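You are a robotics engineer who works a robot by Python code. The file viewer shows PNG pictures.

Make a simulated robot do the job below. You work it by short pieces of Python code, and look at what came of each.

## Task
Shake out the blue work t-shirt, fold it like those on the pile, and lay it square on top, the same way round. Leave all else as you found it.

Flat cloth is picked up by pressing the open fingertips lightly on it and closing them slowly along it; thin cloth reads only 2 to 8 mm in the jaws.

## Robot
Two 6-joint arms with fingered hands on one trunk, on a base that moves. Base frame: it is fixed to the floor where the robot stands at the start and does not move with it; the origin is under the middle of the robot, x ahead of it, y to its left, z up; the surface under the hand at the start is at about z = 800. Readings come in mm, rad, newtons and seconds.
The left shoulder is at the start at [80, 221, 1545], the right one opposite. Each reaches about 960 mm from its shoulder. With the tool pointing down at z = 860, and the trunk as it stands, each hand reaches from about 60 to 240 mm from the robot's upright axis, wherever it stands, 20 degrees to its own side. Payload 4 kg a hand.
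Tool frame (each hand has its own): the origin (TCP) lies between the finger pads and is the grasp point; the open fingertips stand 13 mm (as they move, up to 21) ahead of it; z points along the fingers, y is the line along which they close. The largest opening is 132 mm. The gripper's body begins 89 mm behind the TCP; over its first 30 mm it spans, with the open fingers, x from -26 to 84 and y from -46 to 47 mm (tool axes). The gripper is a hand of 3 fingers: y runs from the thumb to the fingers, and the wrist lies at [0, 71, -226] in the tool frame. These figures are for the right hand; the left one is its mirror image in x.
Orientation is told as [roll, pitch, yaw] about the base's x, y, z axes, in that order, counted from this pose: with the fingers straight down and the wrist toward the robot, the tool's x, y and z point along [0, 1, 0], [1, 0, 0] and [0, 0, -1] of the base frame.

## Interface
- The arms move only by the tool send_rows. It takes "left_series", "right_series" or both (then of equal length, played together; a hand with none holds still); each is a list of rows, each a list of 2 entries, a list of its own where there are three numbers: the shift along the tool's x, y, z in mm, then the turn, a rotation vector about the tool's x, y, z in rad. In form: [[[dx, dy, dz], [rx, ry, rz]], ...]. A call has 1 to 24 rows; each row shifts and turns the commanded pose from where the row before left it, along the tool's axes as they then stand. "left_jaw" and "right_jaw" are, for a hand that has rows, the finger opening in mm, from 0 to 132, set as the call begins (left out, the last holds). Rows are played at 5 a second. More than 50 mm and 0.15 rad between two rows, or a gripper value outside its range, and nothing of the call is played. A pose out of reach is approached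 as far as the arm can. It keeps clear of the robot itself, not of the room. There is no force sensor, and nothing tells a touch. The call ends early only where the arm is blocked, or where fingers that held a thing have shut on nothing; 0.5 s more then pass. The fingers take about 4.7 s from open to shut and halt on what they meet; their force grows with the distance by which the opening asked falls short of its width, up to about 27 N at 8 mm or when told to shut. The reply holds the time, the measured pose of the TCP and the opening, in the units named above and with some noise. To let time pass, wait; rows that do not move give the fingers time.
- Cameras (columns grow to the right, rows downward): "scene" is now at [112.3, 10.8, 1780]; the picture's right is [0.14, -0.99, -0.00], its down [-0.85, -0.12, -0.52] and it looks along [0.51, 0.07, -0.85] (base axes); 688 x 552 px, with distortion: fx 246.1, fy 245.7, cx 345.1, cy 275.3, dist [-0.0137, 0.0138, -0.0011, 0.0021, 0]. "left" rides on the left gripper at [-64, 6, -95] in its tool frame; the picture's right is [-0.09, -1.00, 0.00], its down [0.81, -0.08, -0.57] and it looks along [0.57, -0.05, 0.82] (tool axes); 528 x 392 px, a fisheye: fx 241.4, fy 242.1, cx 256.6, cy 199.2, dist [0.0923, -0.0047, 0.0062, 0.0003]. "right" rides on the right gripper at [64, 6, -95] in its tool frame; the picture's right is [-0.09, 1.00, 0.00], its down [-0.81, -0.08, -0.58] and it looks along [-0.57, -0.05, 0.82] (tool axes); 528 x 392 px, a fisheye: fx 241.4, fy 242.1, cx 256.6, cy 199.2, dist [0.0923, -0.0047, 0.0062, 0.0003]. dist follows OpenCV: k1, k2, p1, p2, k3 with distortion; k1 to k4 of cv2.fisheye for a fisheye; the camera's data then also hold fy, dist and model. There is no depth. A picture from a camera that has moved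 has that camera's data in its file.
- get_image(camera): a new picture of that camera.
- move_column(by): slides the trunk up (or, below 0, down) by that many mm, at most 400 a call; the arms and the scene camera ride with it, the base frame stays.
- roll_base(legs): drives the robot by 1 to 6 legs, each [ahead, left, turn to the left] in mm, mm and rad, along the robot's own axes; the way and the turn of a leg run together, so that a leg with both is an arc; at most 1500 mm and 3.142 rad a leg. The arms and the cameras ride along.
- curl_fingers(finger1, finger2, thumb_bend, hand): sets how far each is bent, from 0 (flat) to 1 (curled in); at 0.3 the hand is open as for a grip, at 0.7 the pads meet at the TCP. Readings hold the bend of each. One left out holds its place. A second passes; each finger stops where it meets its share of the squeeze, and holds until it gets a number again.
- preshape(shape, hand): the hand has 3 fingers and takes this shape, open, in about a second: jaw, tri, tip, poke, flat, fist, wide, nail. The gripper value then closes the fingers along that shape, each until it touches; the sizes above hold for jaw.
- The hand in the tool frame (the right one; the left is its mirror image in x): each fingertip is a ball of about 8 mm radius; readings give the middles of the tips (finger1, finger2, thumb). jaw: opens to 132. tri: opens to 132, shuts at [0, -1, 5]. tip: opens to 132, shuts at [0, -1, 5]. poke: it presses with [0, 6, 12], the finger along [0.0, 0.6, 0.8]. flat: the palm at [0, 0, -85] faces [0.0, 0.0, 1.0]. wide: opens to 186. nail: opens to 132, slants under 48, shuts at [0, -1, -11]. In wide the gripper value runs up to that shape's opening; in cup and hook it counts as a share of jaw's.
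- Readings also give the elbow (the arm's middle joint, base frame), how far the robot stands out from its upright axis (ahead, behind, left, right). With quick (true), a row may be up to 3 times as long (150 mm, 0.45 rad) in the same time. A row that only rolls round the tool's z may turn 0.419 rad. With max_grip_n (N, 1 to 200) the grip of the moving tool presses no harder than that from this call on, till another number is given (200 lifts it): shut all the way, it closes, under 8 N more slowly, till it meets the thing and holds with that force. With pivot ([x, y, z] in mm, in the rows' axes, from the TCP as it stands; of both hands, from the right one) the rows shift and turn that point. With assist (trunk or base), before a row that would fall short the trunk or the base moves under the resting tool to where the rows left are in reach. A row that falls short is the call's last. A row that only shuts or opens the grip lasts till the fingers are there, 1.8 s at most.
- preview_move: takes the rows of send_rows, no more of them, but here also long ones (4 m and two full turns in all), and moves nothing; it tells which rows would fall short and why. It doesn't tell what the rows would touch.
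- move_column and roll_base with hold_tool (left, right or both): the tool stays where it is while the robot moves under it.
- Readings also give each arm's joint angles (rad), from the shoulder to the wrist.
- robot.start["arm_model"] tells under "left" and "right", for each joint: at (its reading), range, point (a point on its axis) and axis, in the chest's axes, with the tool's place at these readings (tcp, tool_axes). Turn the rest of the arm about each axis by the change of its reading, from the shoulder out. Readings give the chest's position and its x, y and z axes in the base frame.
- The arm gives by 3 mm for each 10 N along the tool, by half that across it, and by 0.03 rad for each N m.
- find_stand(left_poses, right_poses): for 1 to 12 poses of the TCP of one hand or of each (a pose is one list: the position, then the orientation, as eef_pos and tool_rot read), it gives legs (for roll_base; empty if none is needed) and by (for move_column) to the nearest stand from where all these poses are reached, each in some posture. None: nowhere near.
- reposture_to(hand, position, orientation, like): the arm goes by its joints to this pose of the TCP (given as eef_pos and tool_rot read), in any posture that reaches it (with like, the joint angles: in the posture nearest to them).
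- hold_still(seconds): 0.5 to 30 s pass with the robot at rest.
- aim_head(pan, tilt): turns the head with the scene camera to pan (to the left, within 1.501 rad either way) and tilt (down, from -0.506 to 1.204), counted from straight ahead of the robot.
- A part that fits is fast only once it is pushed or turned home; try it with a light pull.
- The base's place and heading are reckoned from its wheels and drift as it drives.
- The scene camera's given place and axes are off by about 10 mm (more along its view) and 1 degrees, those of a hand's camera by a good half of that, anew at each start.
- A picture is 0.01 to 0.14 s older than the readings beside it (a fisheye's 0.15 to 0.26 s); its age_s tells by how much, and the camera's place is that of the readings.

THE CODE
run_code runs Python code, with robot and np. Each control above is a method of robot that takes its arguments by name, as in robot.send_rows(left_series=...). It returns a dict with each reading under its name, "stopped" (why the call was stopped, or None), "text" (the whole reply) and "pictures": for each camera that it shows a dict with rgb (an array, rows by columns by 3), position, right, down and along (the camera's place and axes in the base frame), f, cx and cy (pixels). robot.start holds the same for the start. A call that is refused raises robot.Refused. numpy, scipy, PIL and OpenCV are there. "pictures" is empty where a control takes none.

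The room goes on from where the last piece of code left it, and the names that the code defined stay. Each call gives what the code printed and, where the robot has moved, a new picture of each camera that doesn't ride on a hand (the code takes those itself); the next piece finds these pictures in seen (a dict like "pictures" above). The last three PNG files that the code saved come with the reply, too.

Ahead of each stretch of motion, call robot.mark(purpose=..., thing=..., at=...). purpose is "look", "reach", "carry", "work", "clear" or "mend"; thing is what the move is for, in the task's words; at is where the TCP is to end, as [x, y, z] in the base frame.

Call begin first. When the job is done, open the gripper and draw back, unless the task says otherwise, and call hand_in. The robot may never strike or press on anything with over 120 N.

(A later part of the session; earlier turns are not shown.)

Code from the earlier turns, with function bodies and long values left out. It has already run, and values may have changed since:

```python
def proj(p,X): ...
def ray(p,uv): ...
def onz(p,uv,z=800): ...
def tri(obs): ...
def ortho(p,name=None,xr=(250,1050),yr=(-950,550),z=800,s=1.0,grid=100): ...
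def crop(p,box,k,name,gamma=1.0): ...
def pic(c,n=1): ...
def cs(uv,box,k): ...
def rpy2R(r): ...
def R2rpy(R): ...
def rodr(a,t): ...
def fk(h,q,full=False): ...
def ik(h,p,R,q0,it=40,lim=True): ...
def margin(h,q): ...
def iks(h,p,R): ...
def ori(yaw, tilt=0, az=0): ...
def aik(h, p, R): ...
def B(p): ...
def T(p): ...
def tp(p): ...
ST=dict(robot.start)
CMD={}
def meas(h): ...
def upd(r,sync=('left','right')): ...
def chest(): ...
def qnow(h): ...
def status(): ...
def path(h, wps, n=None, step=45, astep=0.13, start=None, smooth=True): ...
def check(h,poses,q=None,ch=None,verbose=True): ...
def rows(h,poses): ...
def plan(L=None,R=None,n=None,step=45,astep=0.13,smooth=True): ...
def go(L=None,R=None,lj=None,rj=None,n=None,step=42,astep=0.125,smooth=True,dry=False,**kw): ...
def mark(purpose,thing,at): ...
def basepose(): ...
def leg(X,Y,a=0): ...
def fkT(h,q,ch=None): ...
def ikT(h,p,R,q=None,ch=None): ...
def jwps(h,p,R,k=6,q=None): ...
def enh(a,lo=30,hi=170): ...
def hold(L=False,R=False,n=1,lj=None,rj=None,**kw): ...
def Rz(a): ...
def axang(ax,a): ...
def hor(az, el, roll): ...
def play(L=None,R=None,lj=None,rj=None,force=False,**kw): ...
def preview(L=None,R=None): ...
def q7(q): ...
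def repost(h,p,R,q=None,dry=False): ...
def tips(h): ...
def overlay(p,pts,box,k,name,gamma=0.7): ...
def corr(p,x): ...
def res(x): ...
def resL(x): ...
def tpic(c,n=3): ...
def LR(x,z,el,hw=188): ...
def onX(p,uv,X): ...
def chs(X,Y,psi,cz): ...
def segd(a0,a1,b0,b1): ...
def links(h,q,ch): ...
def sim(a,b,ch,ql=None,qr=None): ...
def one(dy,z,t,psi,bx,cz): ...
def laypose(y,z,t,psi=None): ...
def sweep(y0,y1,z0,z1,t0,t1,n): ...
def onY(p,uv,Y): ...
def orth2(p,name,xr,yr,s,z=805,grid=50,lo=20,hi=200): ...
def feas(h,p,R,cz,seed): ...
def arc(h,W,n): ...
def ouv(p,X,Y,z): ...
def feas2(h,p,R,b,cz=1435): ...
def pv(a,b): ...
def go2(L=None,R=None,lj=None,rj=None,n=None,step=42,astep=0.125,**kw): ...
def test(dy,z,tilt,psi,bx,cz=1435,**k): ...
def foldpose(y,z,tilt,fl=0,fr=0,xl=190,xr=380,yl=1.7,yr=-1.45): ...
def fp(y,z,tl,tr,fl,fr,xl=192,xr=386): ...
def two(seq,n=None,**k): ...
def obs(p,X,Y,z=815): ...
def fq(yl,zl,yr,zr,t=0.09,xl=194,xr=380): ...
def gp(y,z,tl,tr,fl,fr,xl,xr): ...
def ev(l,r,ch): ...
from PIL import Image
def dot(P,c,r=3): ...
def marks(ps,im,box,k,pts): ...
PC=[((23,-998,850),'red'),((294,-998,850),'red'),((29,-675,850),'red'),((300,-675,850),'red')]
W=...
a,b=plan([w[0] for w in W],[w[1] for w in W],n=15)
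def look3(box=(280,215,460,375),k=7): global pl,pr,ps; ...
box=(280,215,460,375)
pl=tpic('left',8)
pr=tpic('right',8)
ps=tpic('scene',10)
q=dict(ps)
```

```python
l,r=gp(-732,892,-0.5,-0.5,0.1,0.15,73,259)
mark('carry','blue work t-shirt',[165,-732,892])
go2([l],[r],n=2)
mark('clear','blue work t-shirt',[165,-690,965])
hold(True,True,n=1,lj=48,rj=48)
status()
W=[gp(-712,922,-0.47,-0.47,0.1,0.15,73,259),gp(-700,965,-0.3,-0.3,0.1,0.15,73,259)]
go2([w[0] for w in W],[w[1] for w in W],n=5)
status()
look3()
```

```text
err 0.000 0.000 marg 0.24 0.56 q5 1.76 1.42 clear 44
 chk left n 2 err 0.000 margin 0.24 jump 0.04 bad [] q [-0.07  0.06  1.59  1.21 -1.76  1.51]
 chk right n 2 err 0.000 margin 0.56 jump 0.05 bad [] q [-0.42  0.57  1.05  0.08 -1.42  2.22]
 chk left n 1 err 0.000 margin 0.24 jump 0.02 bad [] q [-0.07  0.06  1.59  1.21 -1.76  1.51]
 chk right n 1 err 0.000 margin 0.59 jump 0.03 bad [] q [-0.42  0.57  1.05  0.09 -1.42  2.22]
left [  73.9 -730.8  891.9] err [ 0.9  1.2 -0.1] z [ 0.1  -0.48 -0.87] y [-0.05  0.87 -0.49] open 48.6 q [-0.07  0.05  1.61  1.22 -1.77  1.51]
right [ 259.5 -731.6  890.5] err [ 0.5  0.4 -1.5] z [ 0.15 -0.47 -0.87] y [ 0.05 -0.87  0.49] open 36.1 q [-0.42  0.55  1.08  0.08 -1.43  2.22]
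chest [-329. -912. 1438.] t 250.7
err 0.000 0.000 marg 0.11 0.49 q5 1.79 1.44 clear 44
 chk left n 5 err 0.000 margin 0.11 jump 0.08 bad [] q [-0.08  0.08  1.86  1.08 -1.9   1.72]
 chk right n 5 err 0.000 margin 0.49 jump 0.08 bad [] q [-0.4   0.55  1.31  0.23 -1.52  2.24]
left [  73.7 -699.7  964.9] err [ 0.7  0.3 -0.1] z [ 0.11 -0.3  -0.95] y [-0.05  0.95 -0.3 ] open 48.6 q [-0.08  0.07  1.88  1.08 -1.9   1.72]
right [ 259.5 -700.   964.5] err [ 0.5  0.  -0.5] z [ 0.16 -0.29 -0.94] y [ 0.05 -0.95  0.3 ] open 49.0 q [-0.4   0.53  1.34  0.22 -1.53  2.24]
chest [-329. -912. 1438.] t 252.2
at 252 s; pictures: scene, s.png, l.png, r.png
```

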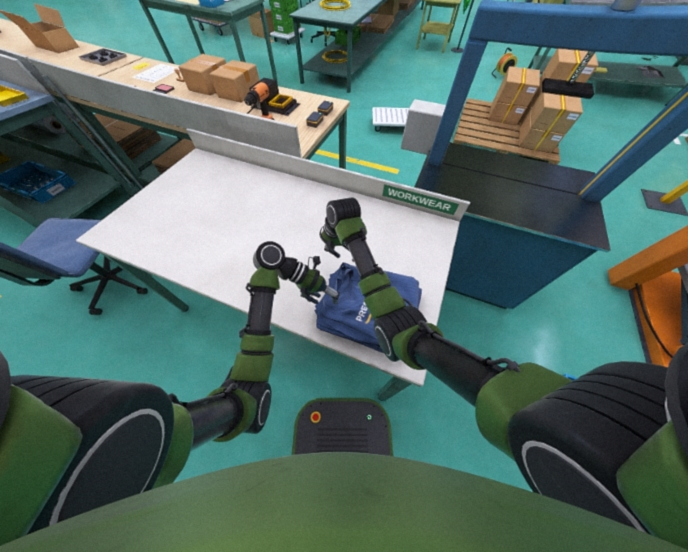

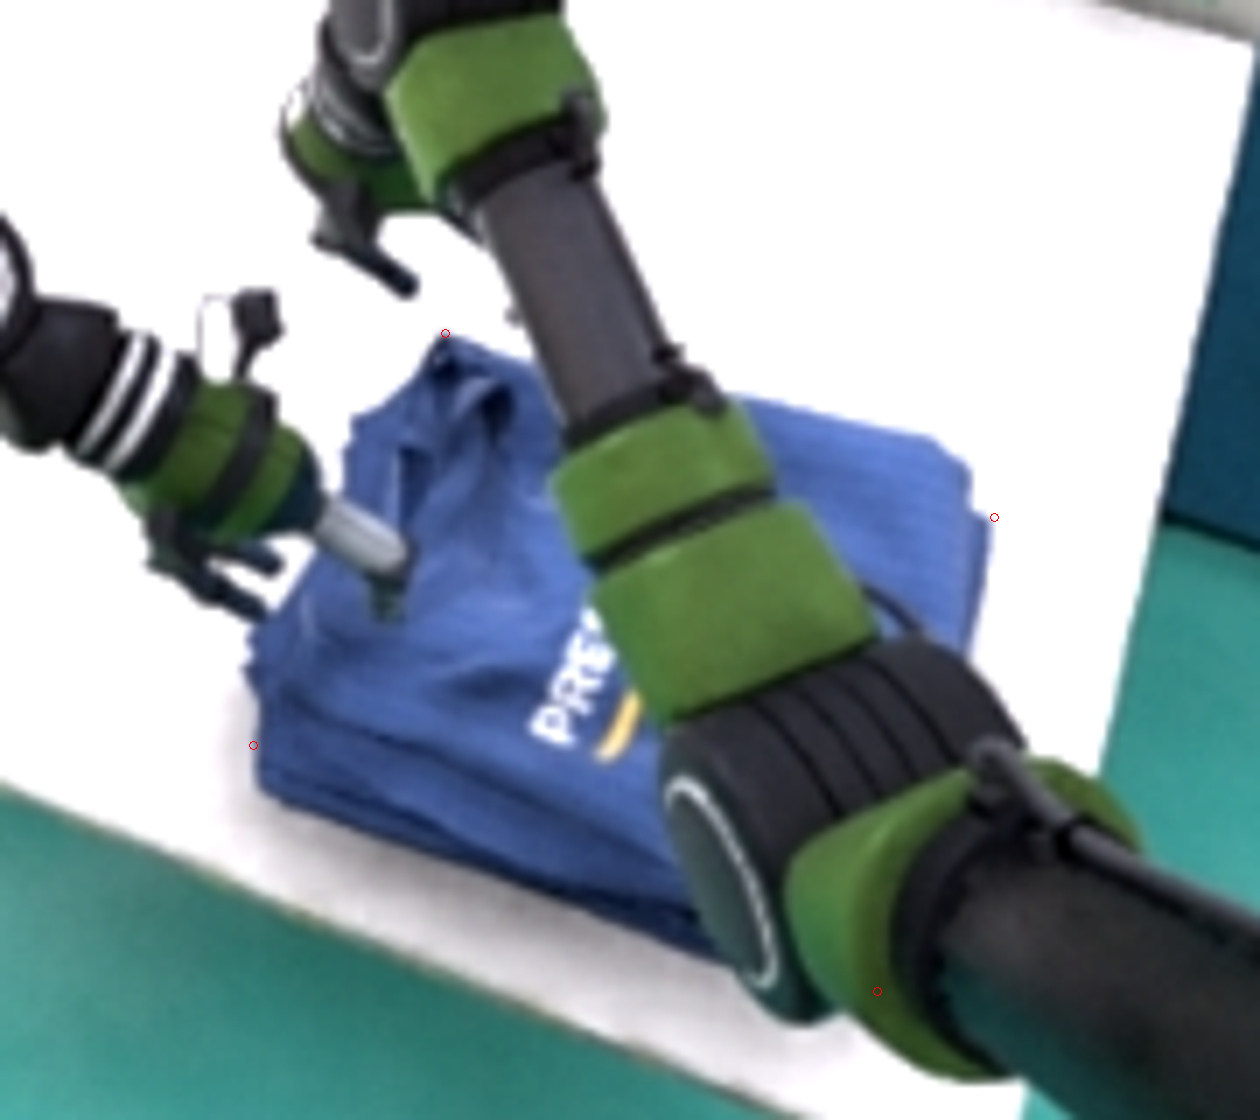

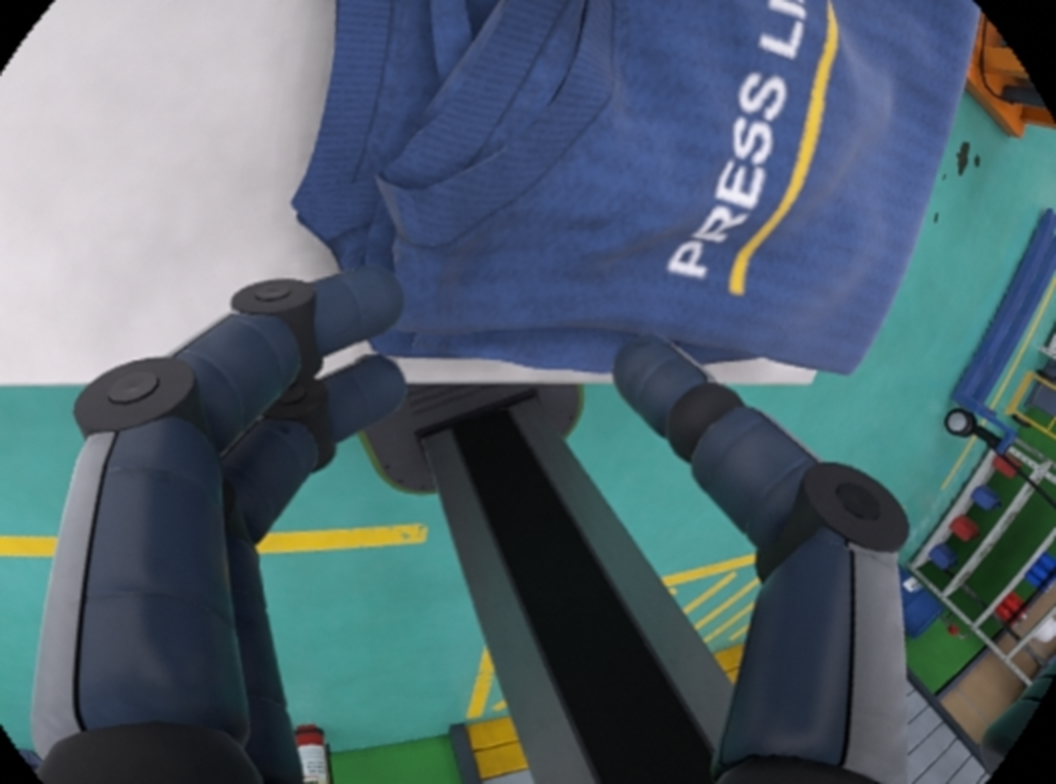

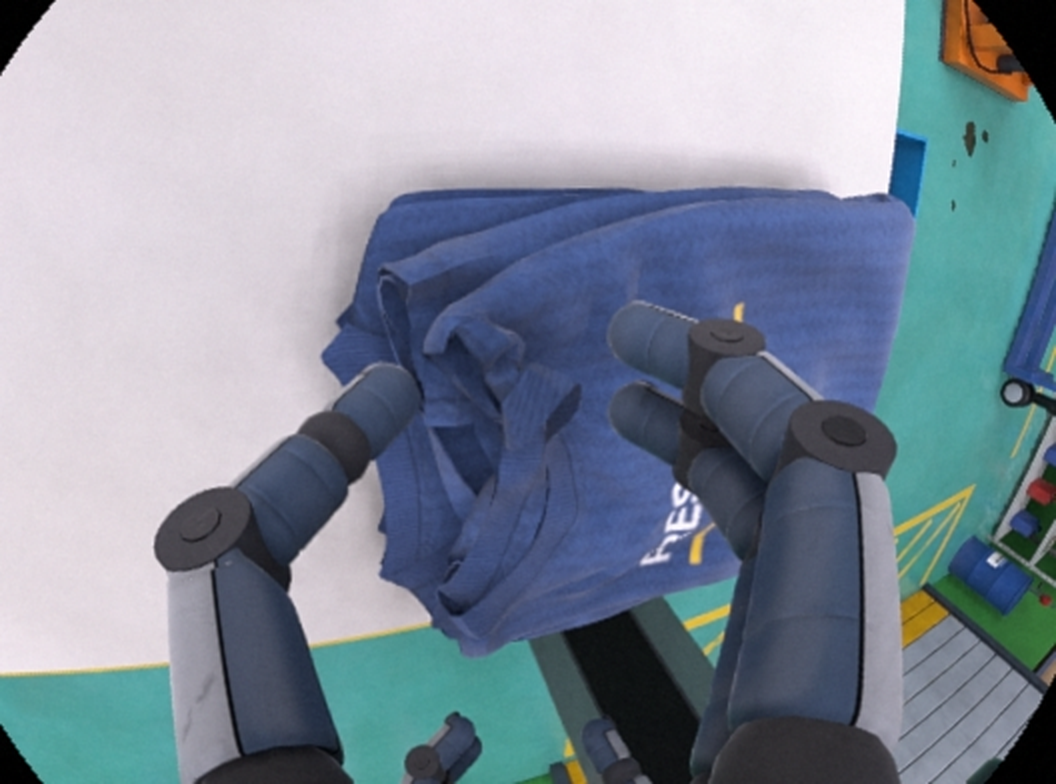

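```python
pl=tpic('left',8);pr=tpic('right',8);ps=tpic('scene',12)
q=dict(pr);q['rgb']=enh(pr['rgb'],10,170)
boxr=(150,80,350,340)
crop(q,boxr,4.5,'r.png')
q=dict(ps);q['rgb']=enh(ps['rgb'],10,170)
boxs=(310,255,390,335)
crop(q,boxs,14,'s.png')
orth2(pr,'o.png',(0,340),(-900,-600),3.2,z=875,grid=25,lo=10,hi=170)
print(pr['position'],pl['position'])
```

```text
[ 308.85620853 -671.05044175 1064.3       ] [ 120.54345522 -661.9343564  1056.7103998 ]
at 252 s; pictures: r.png, s.png, o.png
```

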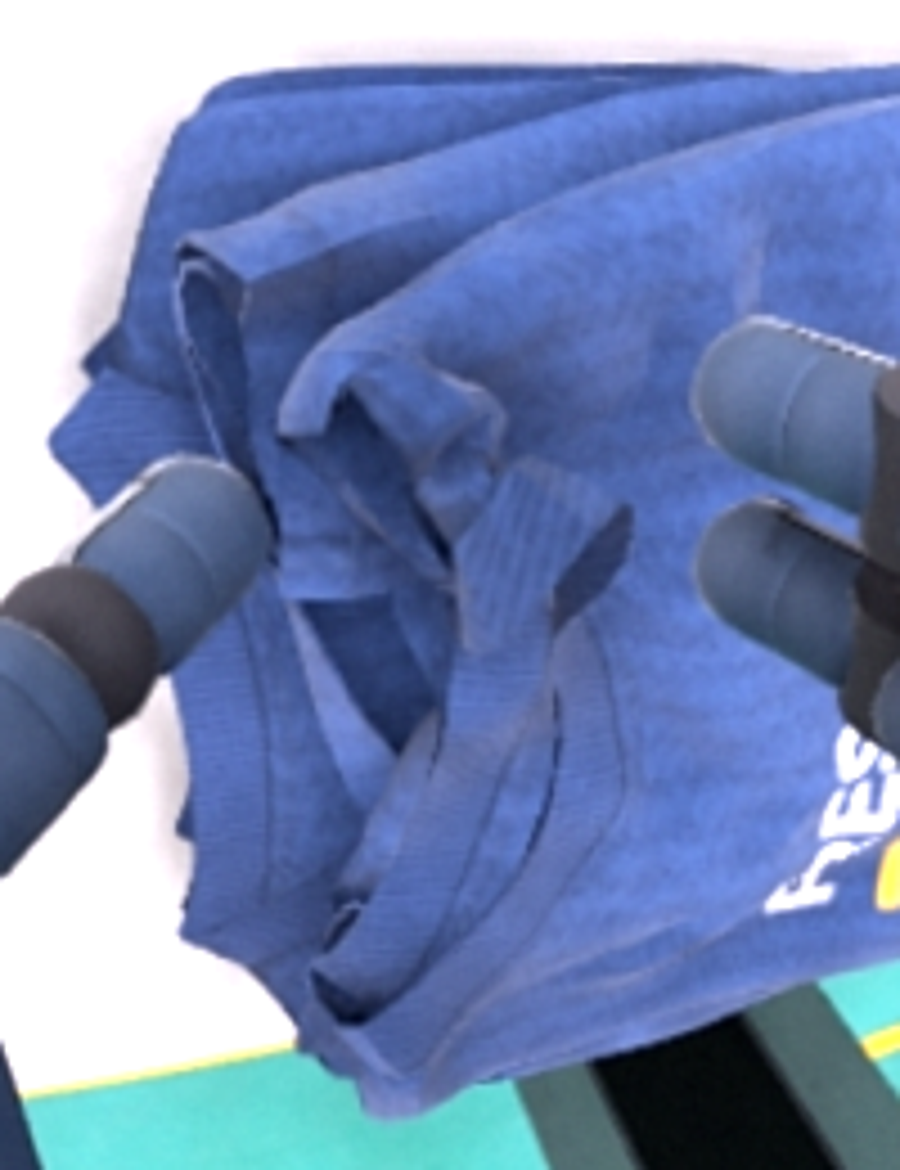

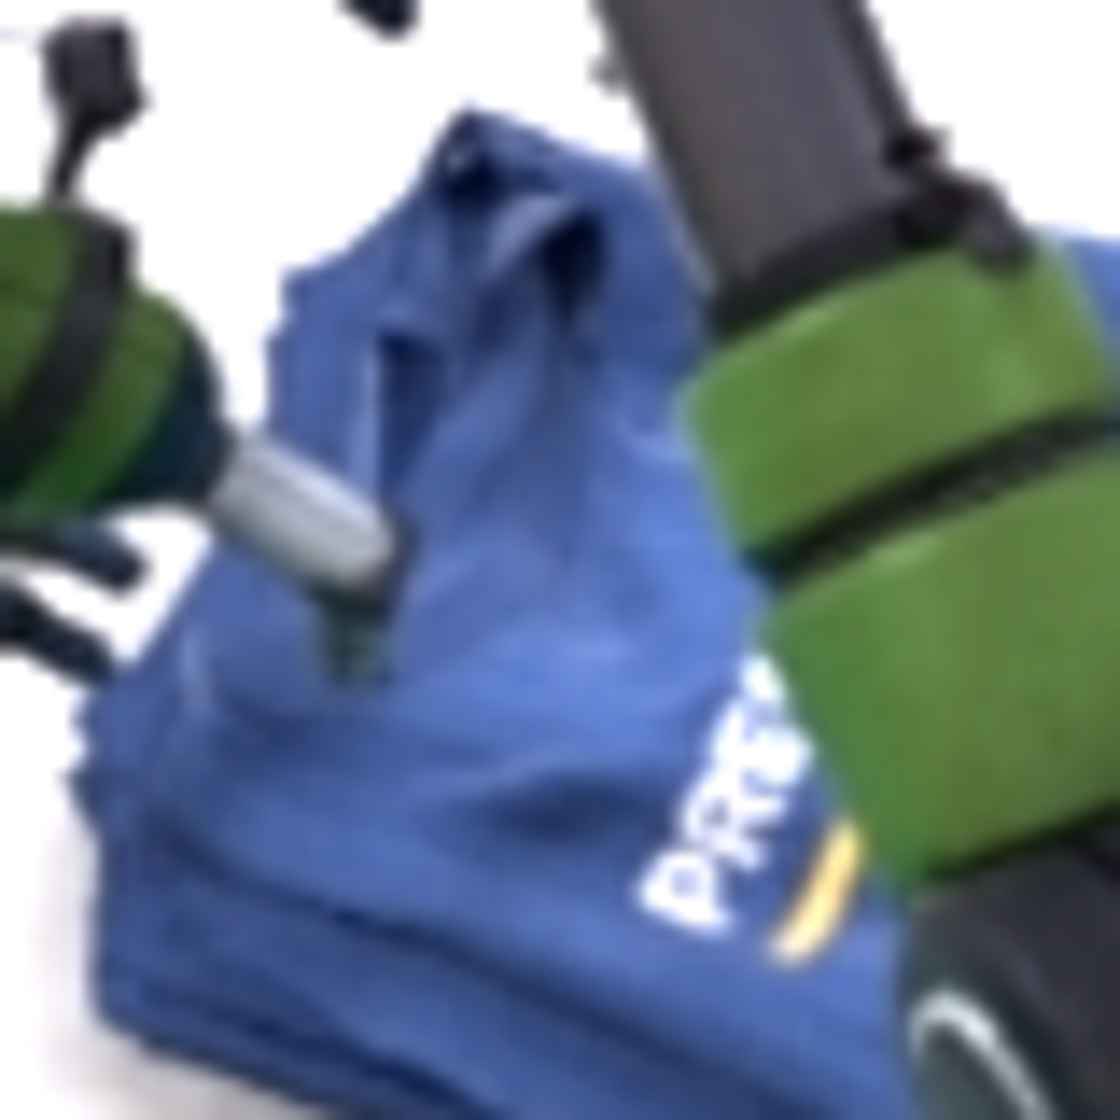

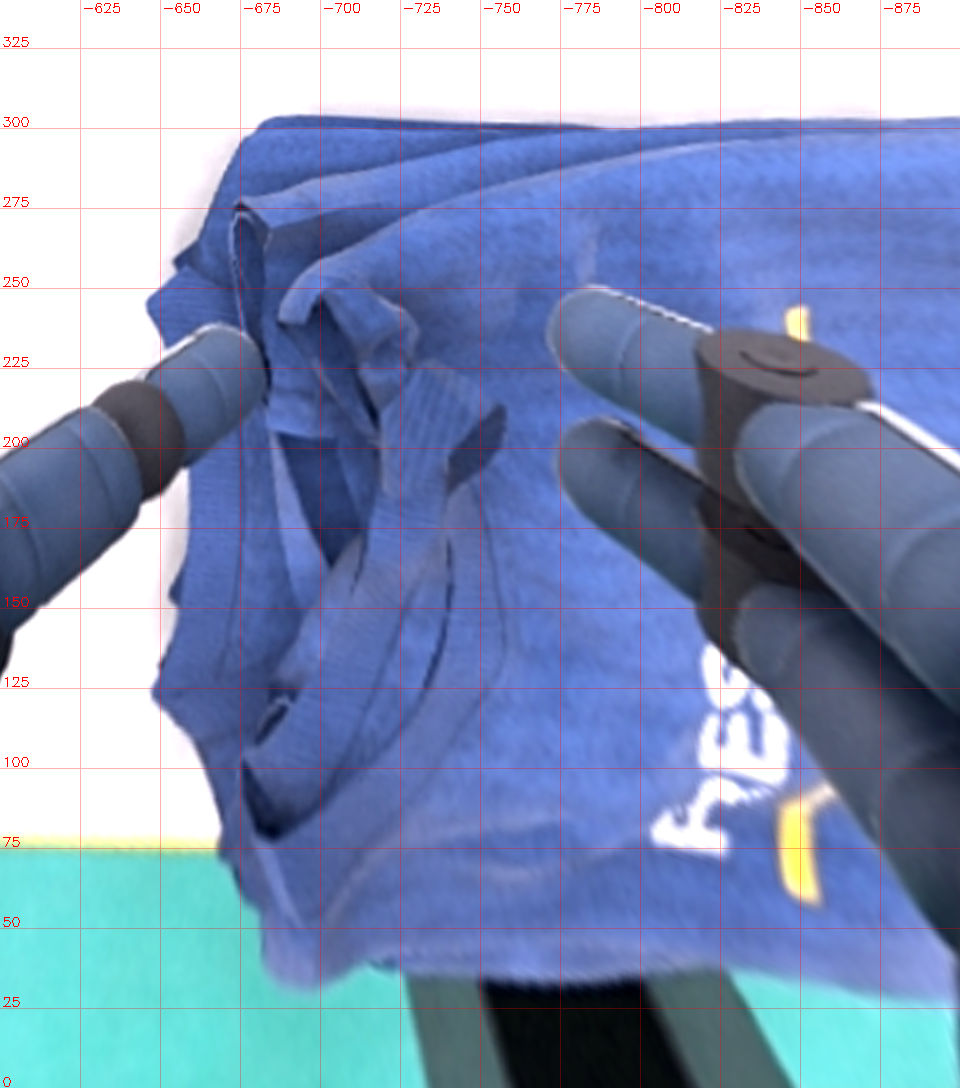

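```python
def tt(ur,us): 
    X,e=tri([(pr,cs(ur,boxr,4.5)),(ps,cs(us,boxs,14))]);return X.round(),np.round(e,1)
print('neck tip',tt((630,510),(590,210)))
print('neck base',tt((530,460),(535,200)))
print('band',tt((550,630),(490,280)))
print('band',tt((460,630),(485,240)))
print('hem corner',tt((185,250),(470,110)))
print('sh corner',tt((285,430),(440,185)))
print('sleeve',tt((300,603),(385,340)))
print('P',tt((775,908),(645,895)))
print('near tip',tt((312,965),(195,640)))
X,e=tri([(pr,cs((312,965),boxr,4.5)),(pl,cs((378,178),(0,0),2))]);print('near tip L/R',X.round(),e)
X,e=tri([(pr,cs((185,935),boxr,4.5)),(pl,cs((293,205),(0,0),2))]);print('pile near tip L/R',X.round(),e)
X,e=tri([(pr,cs((625,790),boxr,4.5)),(pl,cs((610,100),(0,0),2))]);print('neck front L/R',X.round(),e)
X,e=tri([(pr,cs((775,908),boxr,4.5)),(pl,cs((670,270),(0,0),2))]);print('P L/R',X.round(),e)
q=dict(pl);q['rgb']=enh(pl['rgb'],10,170)
crop(q,(130,0,450,220),4,'l.png')
for z in (880,890,900,910,920): print(z,onz(pr,cs((630,510),boxr,4.5),z).round(),((proj(ps,onz(pr,cs((630,510),boxr,4.5),z))[0]-boxs[:2]+0.5)*14).round(), onz(pr,cs((285,430),boxr,4.5),z).round(),((proj(ps,onz(pr,cs((285,430),boxr,4.5),z))[0]-boxs[:2]+0.5)*14).round())
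```

```text
neck tip (array([ 235., -734.,  922.]), array([1.8, 1.8]))
neck base (array([ 241., -720.,  911.]), array([3.9, 3.9]))
band (array([ 211., -720.,  915.]), array([5.2, 5.2]))
band (array([ 218., -709.,  917.]), array([0.9, 0.8]))
hem corner (array([ 278., -678.,  880.]), array([4.1, 4.1]))
sh corner (array([ 246., -686.,  891.]), array([0.2, 0.2]))
sleeve (array([ 204., -687.,  874.]), array([0.1, 0.1]))
P (array([  79., -806.,  876.]), array([0.4, 0.4]))
near tip (array([ 103., -675.,  875.]), array([0.9, 0.9]))
near tip L/R [ 102. -675.  873.] [np.float64(0.8859977908523639), np.float64(0.8859813893652531)]
pile near tip L/R [  86. -642.  837.] [np.float64(1.3344980346107462), np.float64(1.334376423503458)]
neck front L/R [ 142. -756.  880.] [np.float64(0.2815212058006818), np.float64(0.28144240771269263)]
P L/R [  76. -808.  874.] [np.float64(0.2576898773887723), np.float64(0.25765430196001765)]
880 [ 215. -755.  880.] [638. 378.] [ 243. -688.  880.] [440. 220.]
890 [ 220. -750.  890.] [629. 338.] [ 246. -687.  890.] [441. 188.]
900 [ 225. -746.  900.] [621. 298.] [ 250. -686.  900.] [443. 157.]
910 [ 230. -741.  910.] [613. 257.] [ 253. -685.  910.] [445. 125.]
920 [ 235. -737.  920.] [605. 216.] [ 257. -684.  920.] [446.  92.]
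at 252 s; pictures: l.png
```

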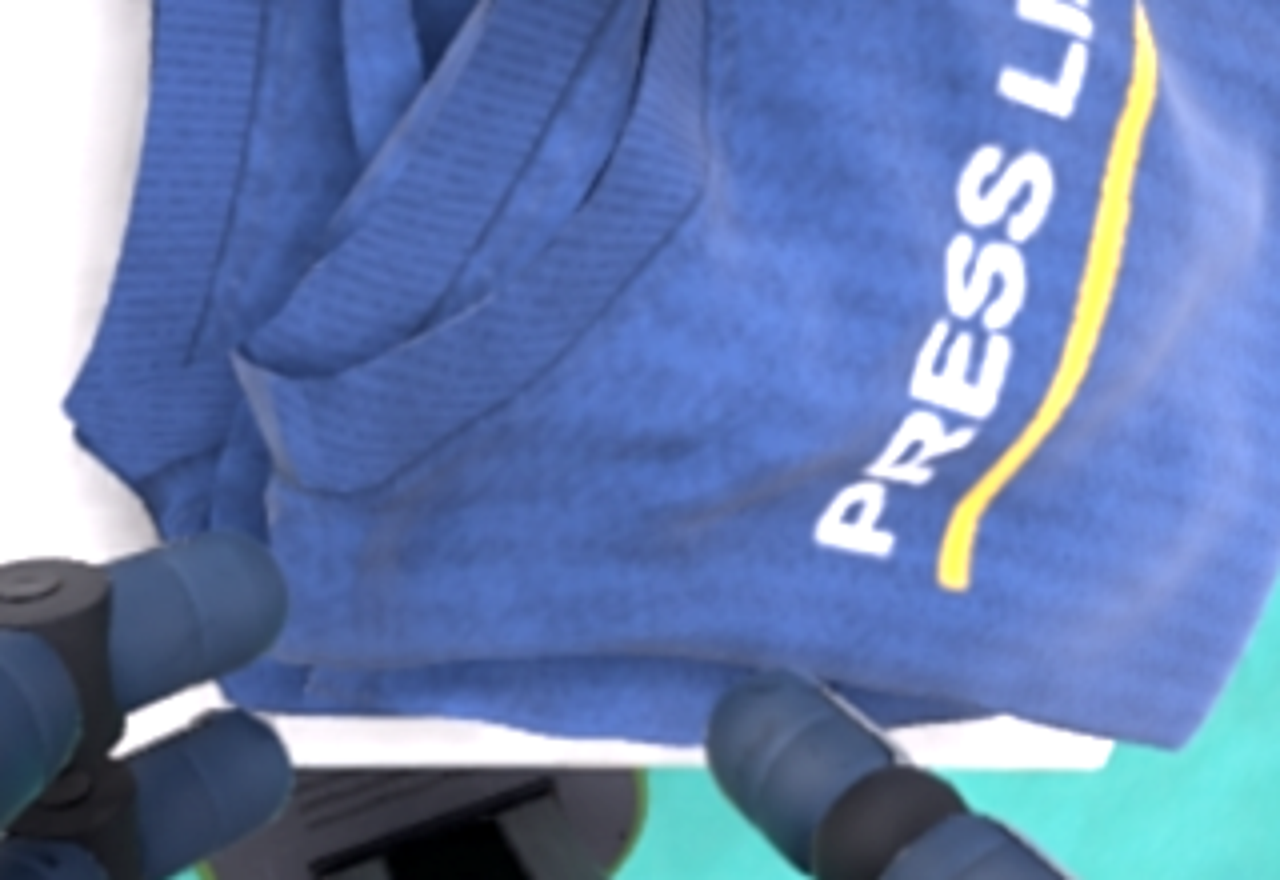

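```python
ch=chest()
def rp(x,y,z,t,f=0.15,yaw=-1.52): return (np.array([x,y,z],float),axang([1,0,0],t)@ori(yaw,f))
def lp(x,y,z,t,f=0.1,yaw=1.62): return (np.array([x,y,z],float),axang([1,0,0],t)@ori(yaw,f))
for r in [rp(231,-722,945,0.0),rp(231,-722,909,0.05),rp(245,-690,915,-0.3),rp(252,-660,885,-0.55)]:
    print(ev(CMD['left'],r,ch))
a,b=plan(None,[rp(234,-721,945,0.0),rp(231,-722,909,0.05)],n=6)
assert pv(a,b)
mark('reach','blue work t-shirt, curled far shoulder',[231,-722,909])
play(a,b)
status()
look3()
```

```text
(35, np.float64(0.11), np.float64(1.6), [145.0, 215.0])
(45, np.float64(0.11), np.float64(1.53), [145.0, 215.0])
(25, np.float64(0.11), np.float64(1.21), [145.0, 215.0])
(13, np.float64(0.11), np.float64(0.52), [145.0, 215.0])
 chk right n 6 err 0.000 margin 0.49 jump 0.09 bad [] q [-0.28  0.27  1.53  0.54 -1.27  2.09]
left [  73.8 -699.5  964.9] err [ 0.8  0.5 -0.1] z [ 0.11 -0.3  -0.95] y [-0.05  0.95 -0.3 ] open 48.6 q [-0.08  0.07  1.88  1.08 -1.9   1.72]
right [ 231.1 -722.1  908.2] err [ 0.1 -0.1 -0.8] z [ 0.15  0.04 -0.99] y [ 0.05 -1.   -0.04] open 49.1 q [-0.29  0.26  1.55  0.53 -1.28  2.1 ]
chest [-330. -912. 1438.] t 254.1
at 254 s; pictures: scene, s.png, l.png, r.png
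```

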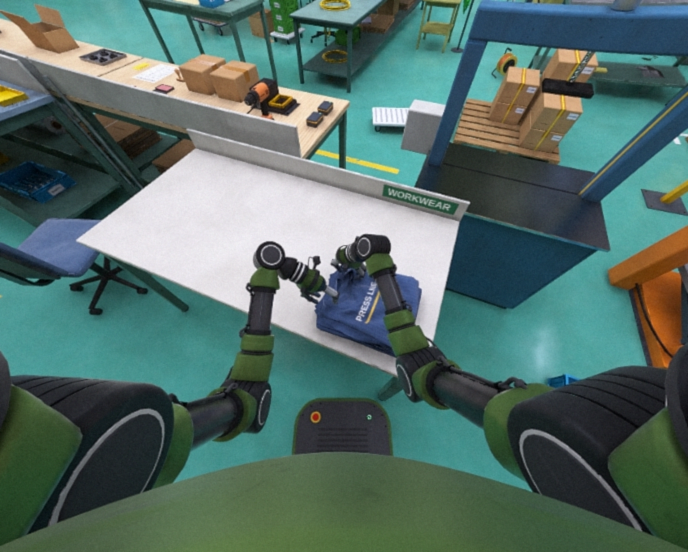

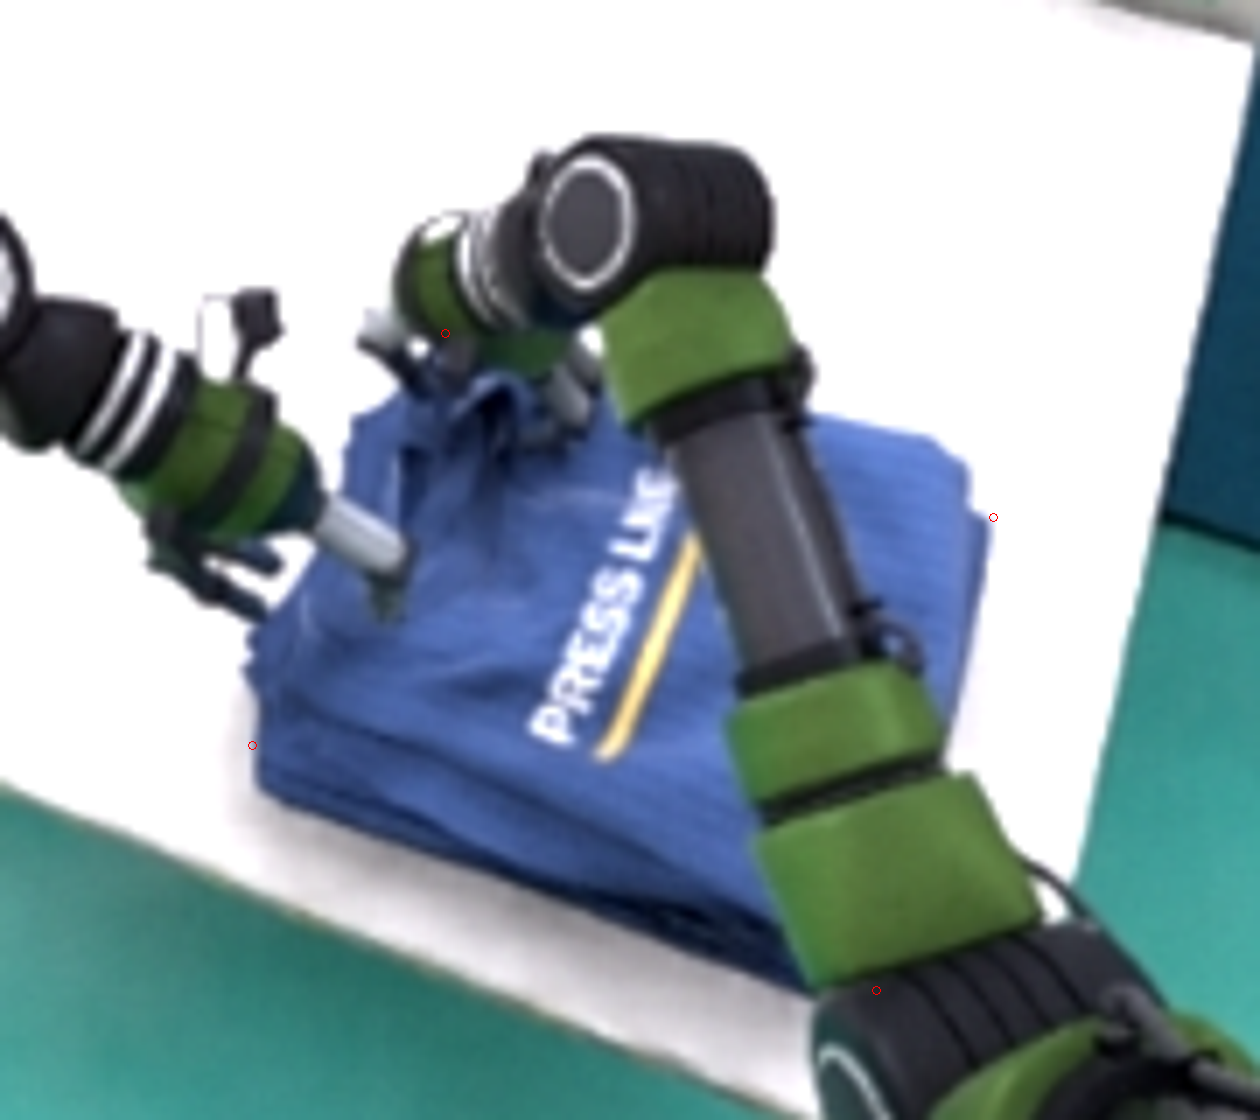

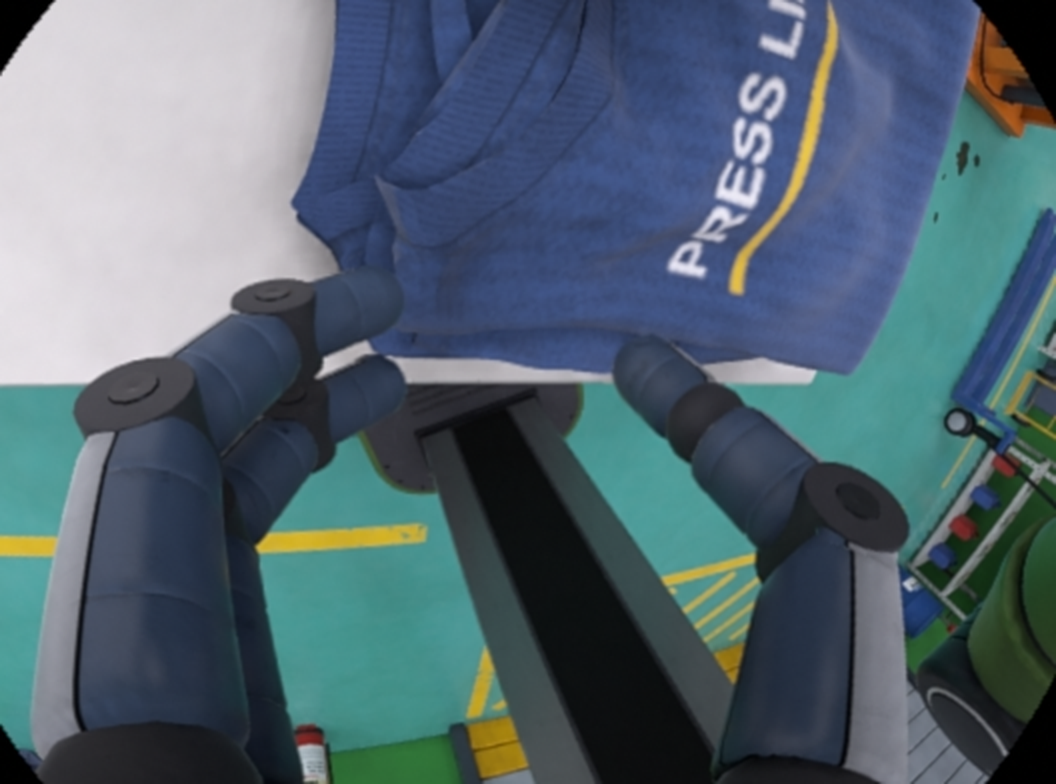

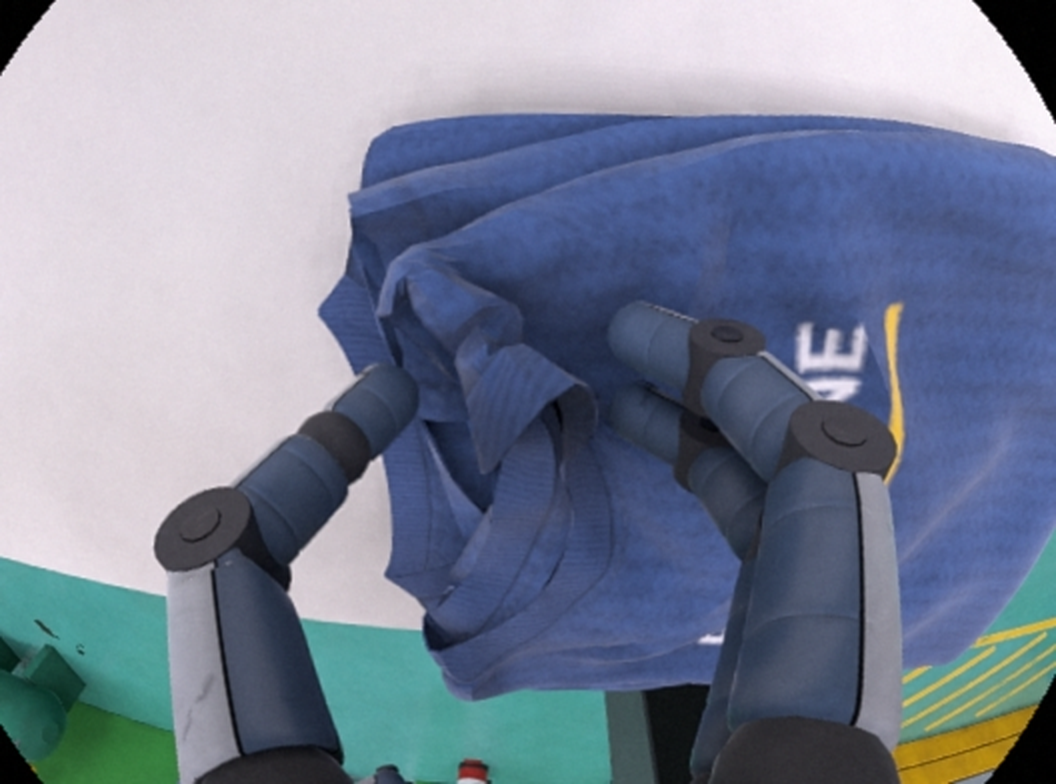

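```python
Wr=[rp(238,-700,912,-0.08),rp(246,-680,902,-0.22),rp(250,-668,891,-0.35)]
print([ev(CMD['left'],r,ch) for r in Wr])
mark('work','blue work t-shirt, curled far shoulder',[250,-668,891])
hold(False,True,n=1,rj=0)
print(ST['right_gripper'] if 'right_gripper' in ST else '')
status()
go2(None,Wr,n=7)
status()
look3()
```

```text
[(30, np.float64(0.11), np.float64(1.41), [145.0, 215.0]), (26, np.float64(0.11), np.float64(1.2), [145.0, 215.0]), (22, np.float64(0.11), np.float64(0.98), [145.0, 215.0])]
 chk right n 1 err 0.000 margin 0.74 jump 0.02 bad [] q [-0.28  0.27  1.53  0.54 -1.27  2.09]

left [  73.8 -699.5  964.9] err [ 0.8  0.5 -0.1] z [ 0.11 -0.3  -0.95] y [-0.05  0.95 -0.3 ] open 48.6 q [-0.08  0.07  1.88  1.08 -1.9   1.72]
right [ 231.3 -722.3  908.3] err [ 0.3 -0.3 -0.7] z [ 0.15  0.04 -0.99] y [ 0.05 -1.   -0.04] open 0.0 q [-0.29  0.26  1.55  0.53 -1.28  2.1 ]
chest [-330. -912. 1438.] t 257.1
 chk right n 7 err 0.000 margin 0.69 jump 0.11 bad [] q [-0.46  0.62  0.97  0.18 -1.28  2.25]
left [  73.5 -699.5  965. ] err [0.5 0.5 0. ] z [ 0.11 -0.3  -0.95] y [-0.05  0.95 -0.3 ] open 48.6 q [-0.08  0.07  1.88  1.08 -1.9   1.72]
right [ 250.  -668.   890.7] err [-0.  -0.  -0.3] z [ 0.15 -0.34 -0.93] y [ 0.05 -0.93  0.35] open 0.0 q [-0.47  0.6   1.    0.18 -1.3   2.26]
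chest [-330. -912. 1438.] t 259.1
at 261 s; pictures: scene, s.png, l.png, r.png
```

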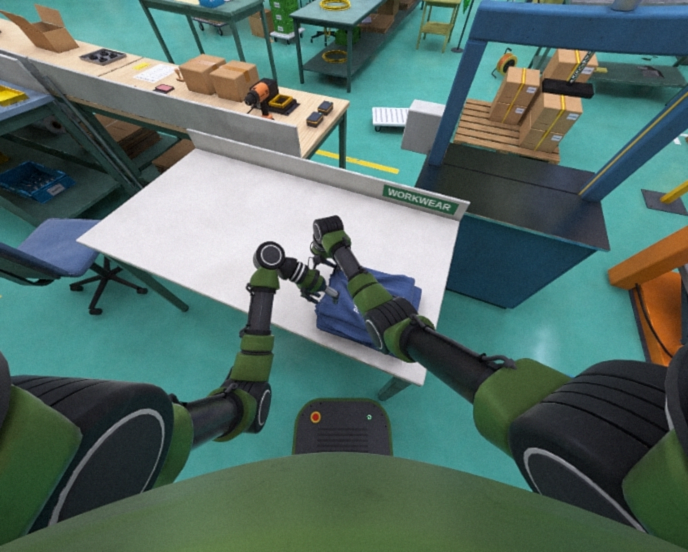

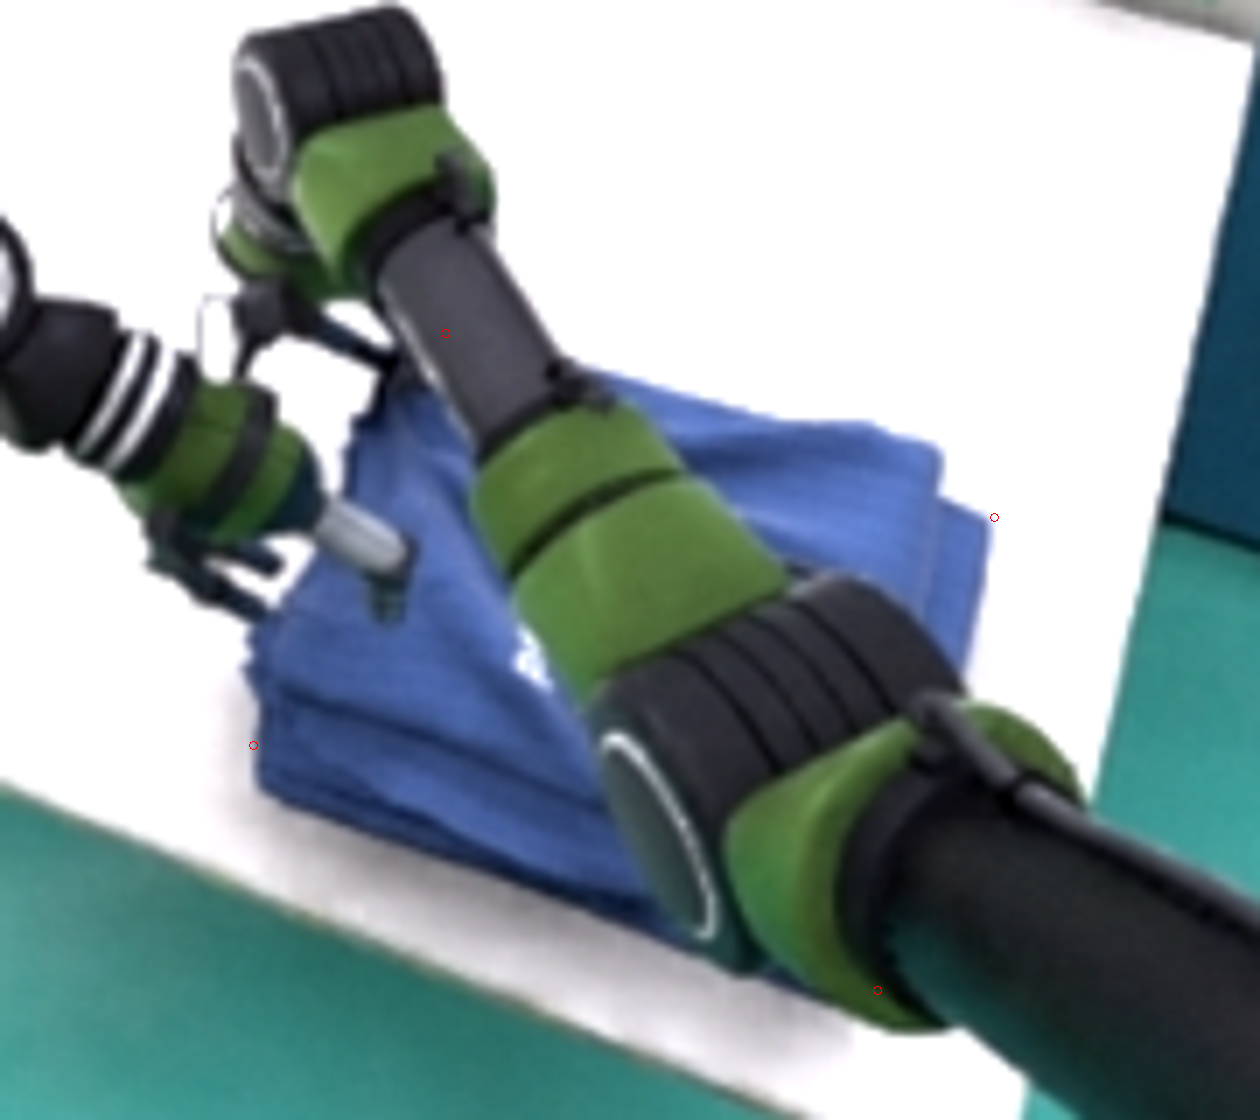

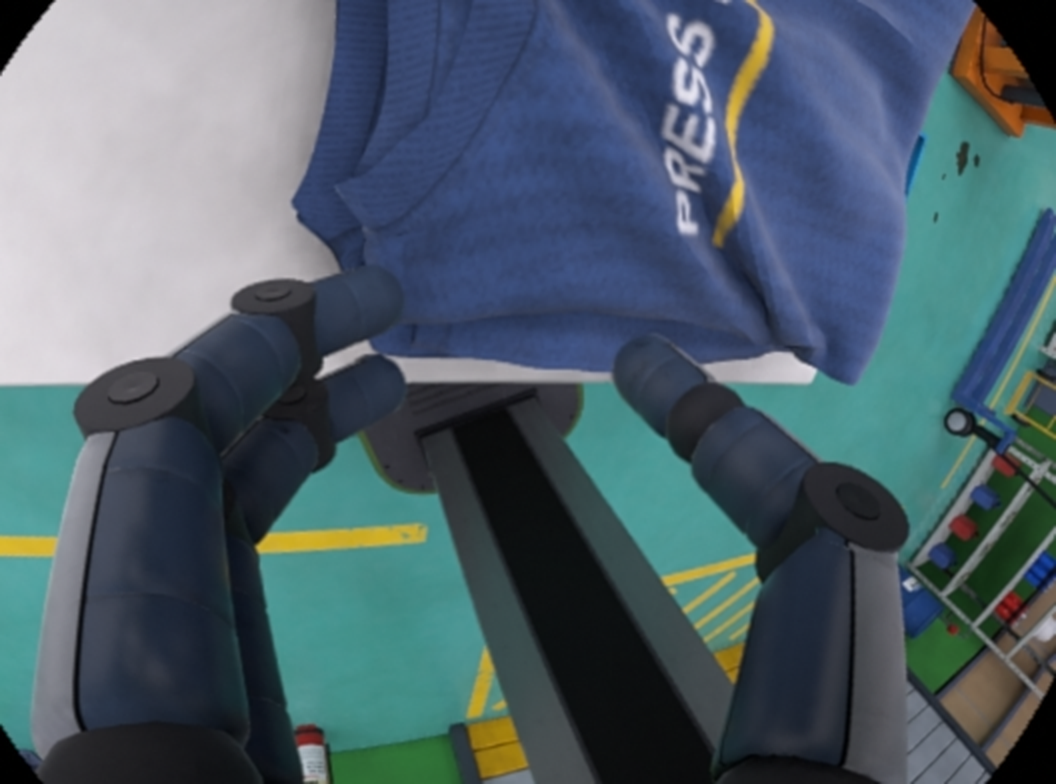

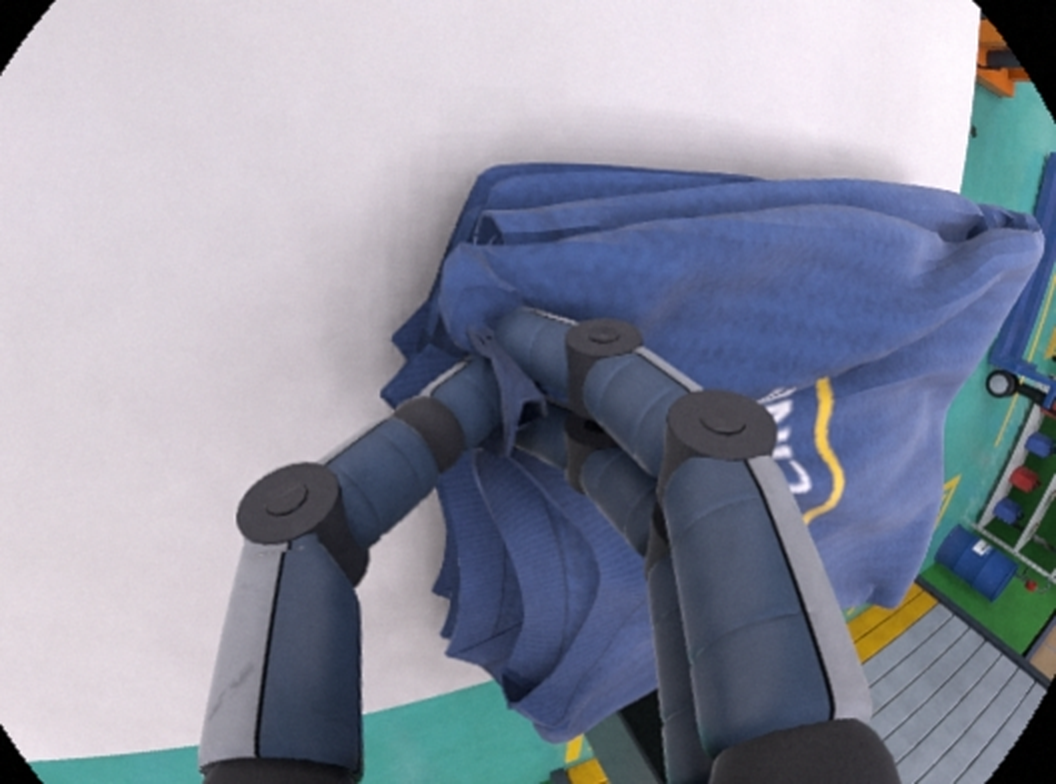

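```python
orth2(ps,'s.png',(-40,380),(-1080,-580),2.4,z=872,grid=50,lo=10,hi=180)
orth2(pl,'l.png',(-40,380),(-1080,-580),2.4,z=878,grid=50,lo=10,hi=200)
orth2(pr,'r.png',(-40,380),(-1080,-580),2.4,z=878,grid=50,lo=10,hi=200)
box=(280,215,460,375)
print(tri([(ps,cs((940,455),box,7)),(pr,cs((1038,235),(0,0),2))]))
print(tri([(pl,cs((337,185),(0,0),2)),(pr,cs((508,700),(0,0),2))]))
print(tri([(pl,cs((855,380),(0,0),2)),(pr,cs((893,605),(0,0),2))]))
```

```text
(array([ 287.93939443, -956.16587392,  902.22686637]), [np.float64(0.3847622466659566), np.float64(0.387028465898272)])
(array([  99.86308023, -660.70790965,  880.63339029]), [np.float64(0.6026345707222149), np.float64(0.602937669796139)])
(array([  32.48834379, -944.22854813,  907.55860162]), [np.float64(2.899588315236663), np.float64(2.899533862196905)])
at 261 s; pictures: s.png, l.png, r.png
```

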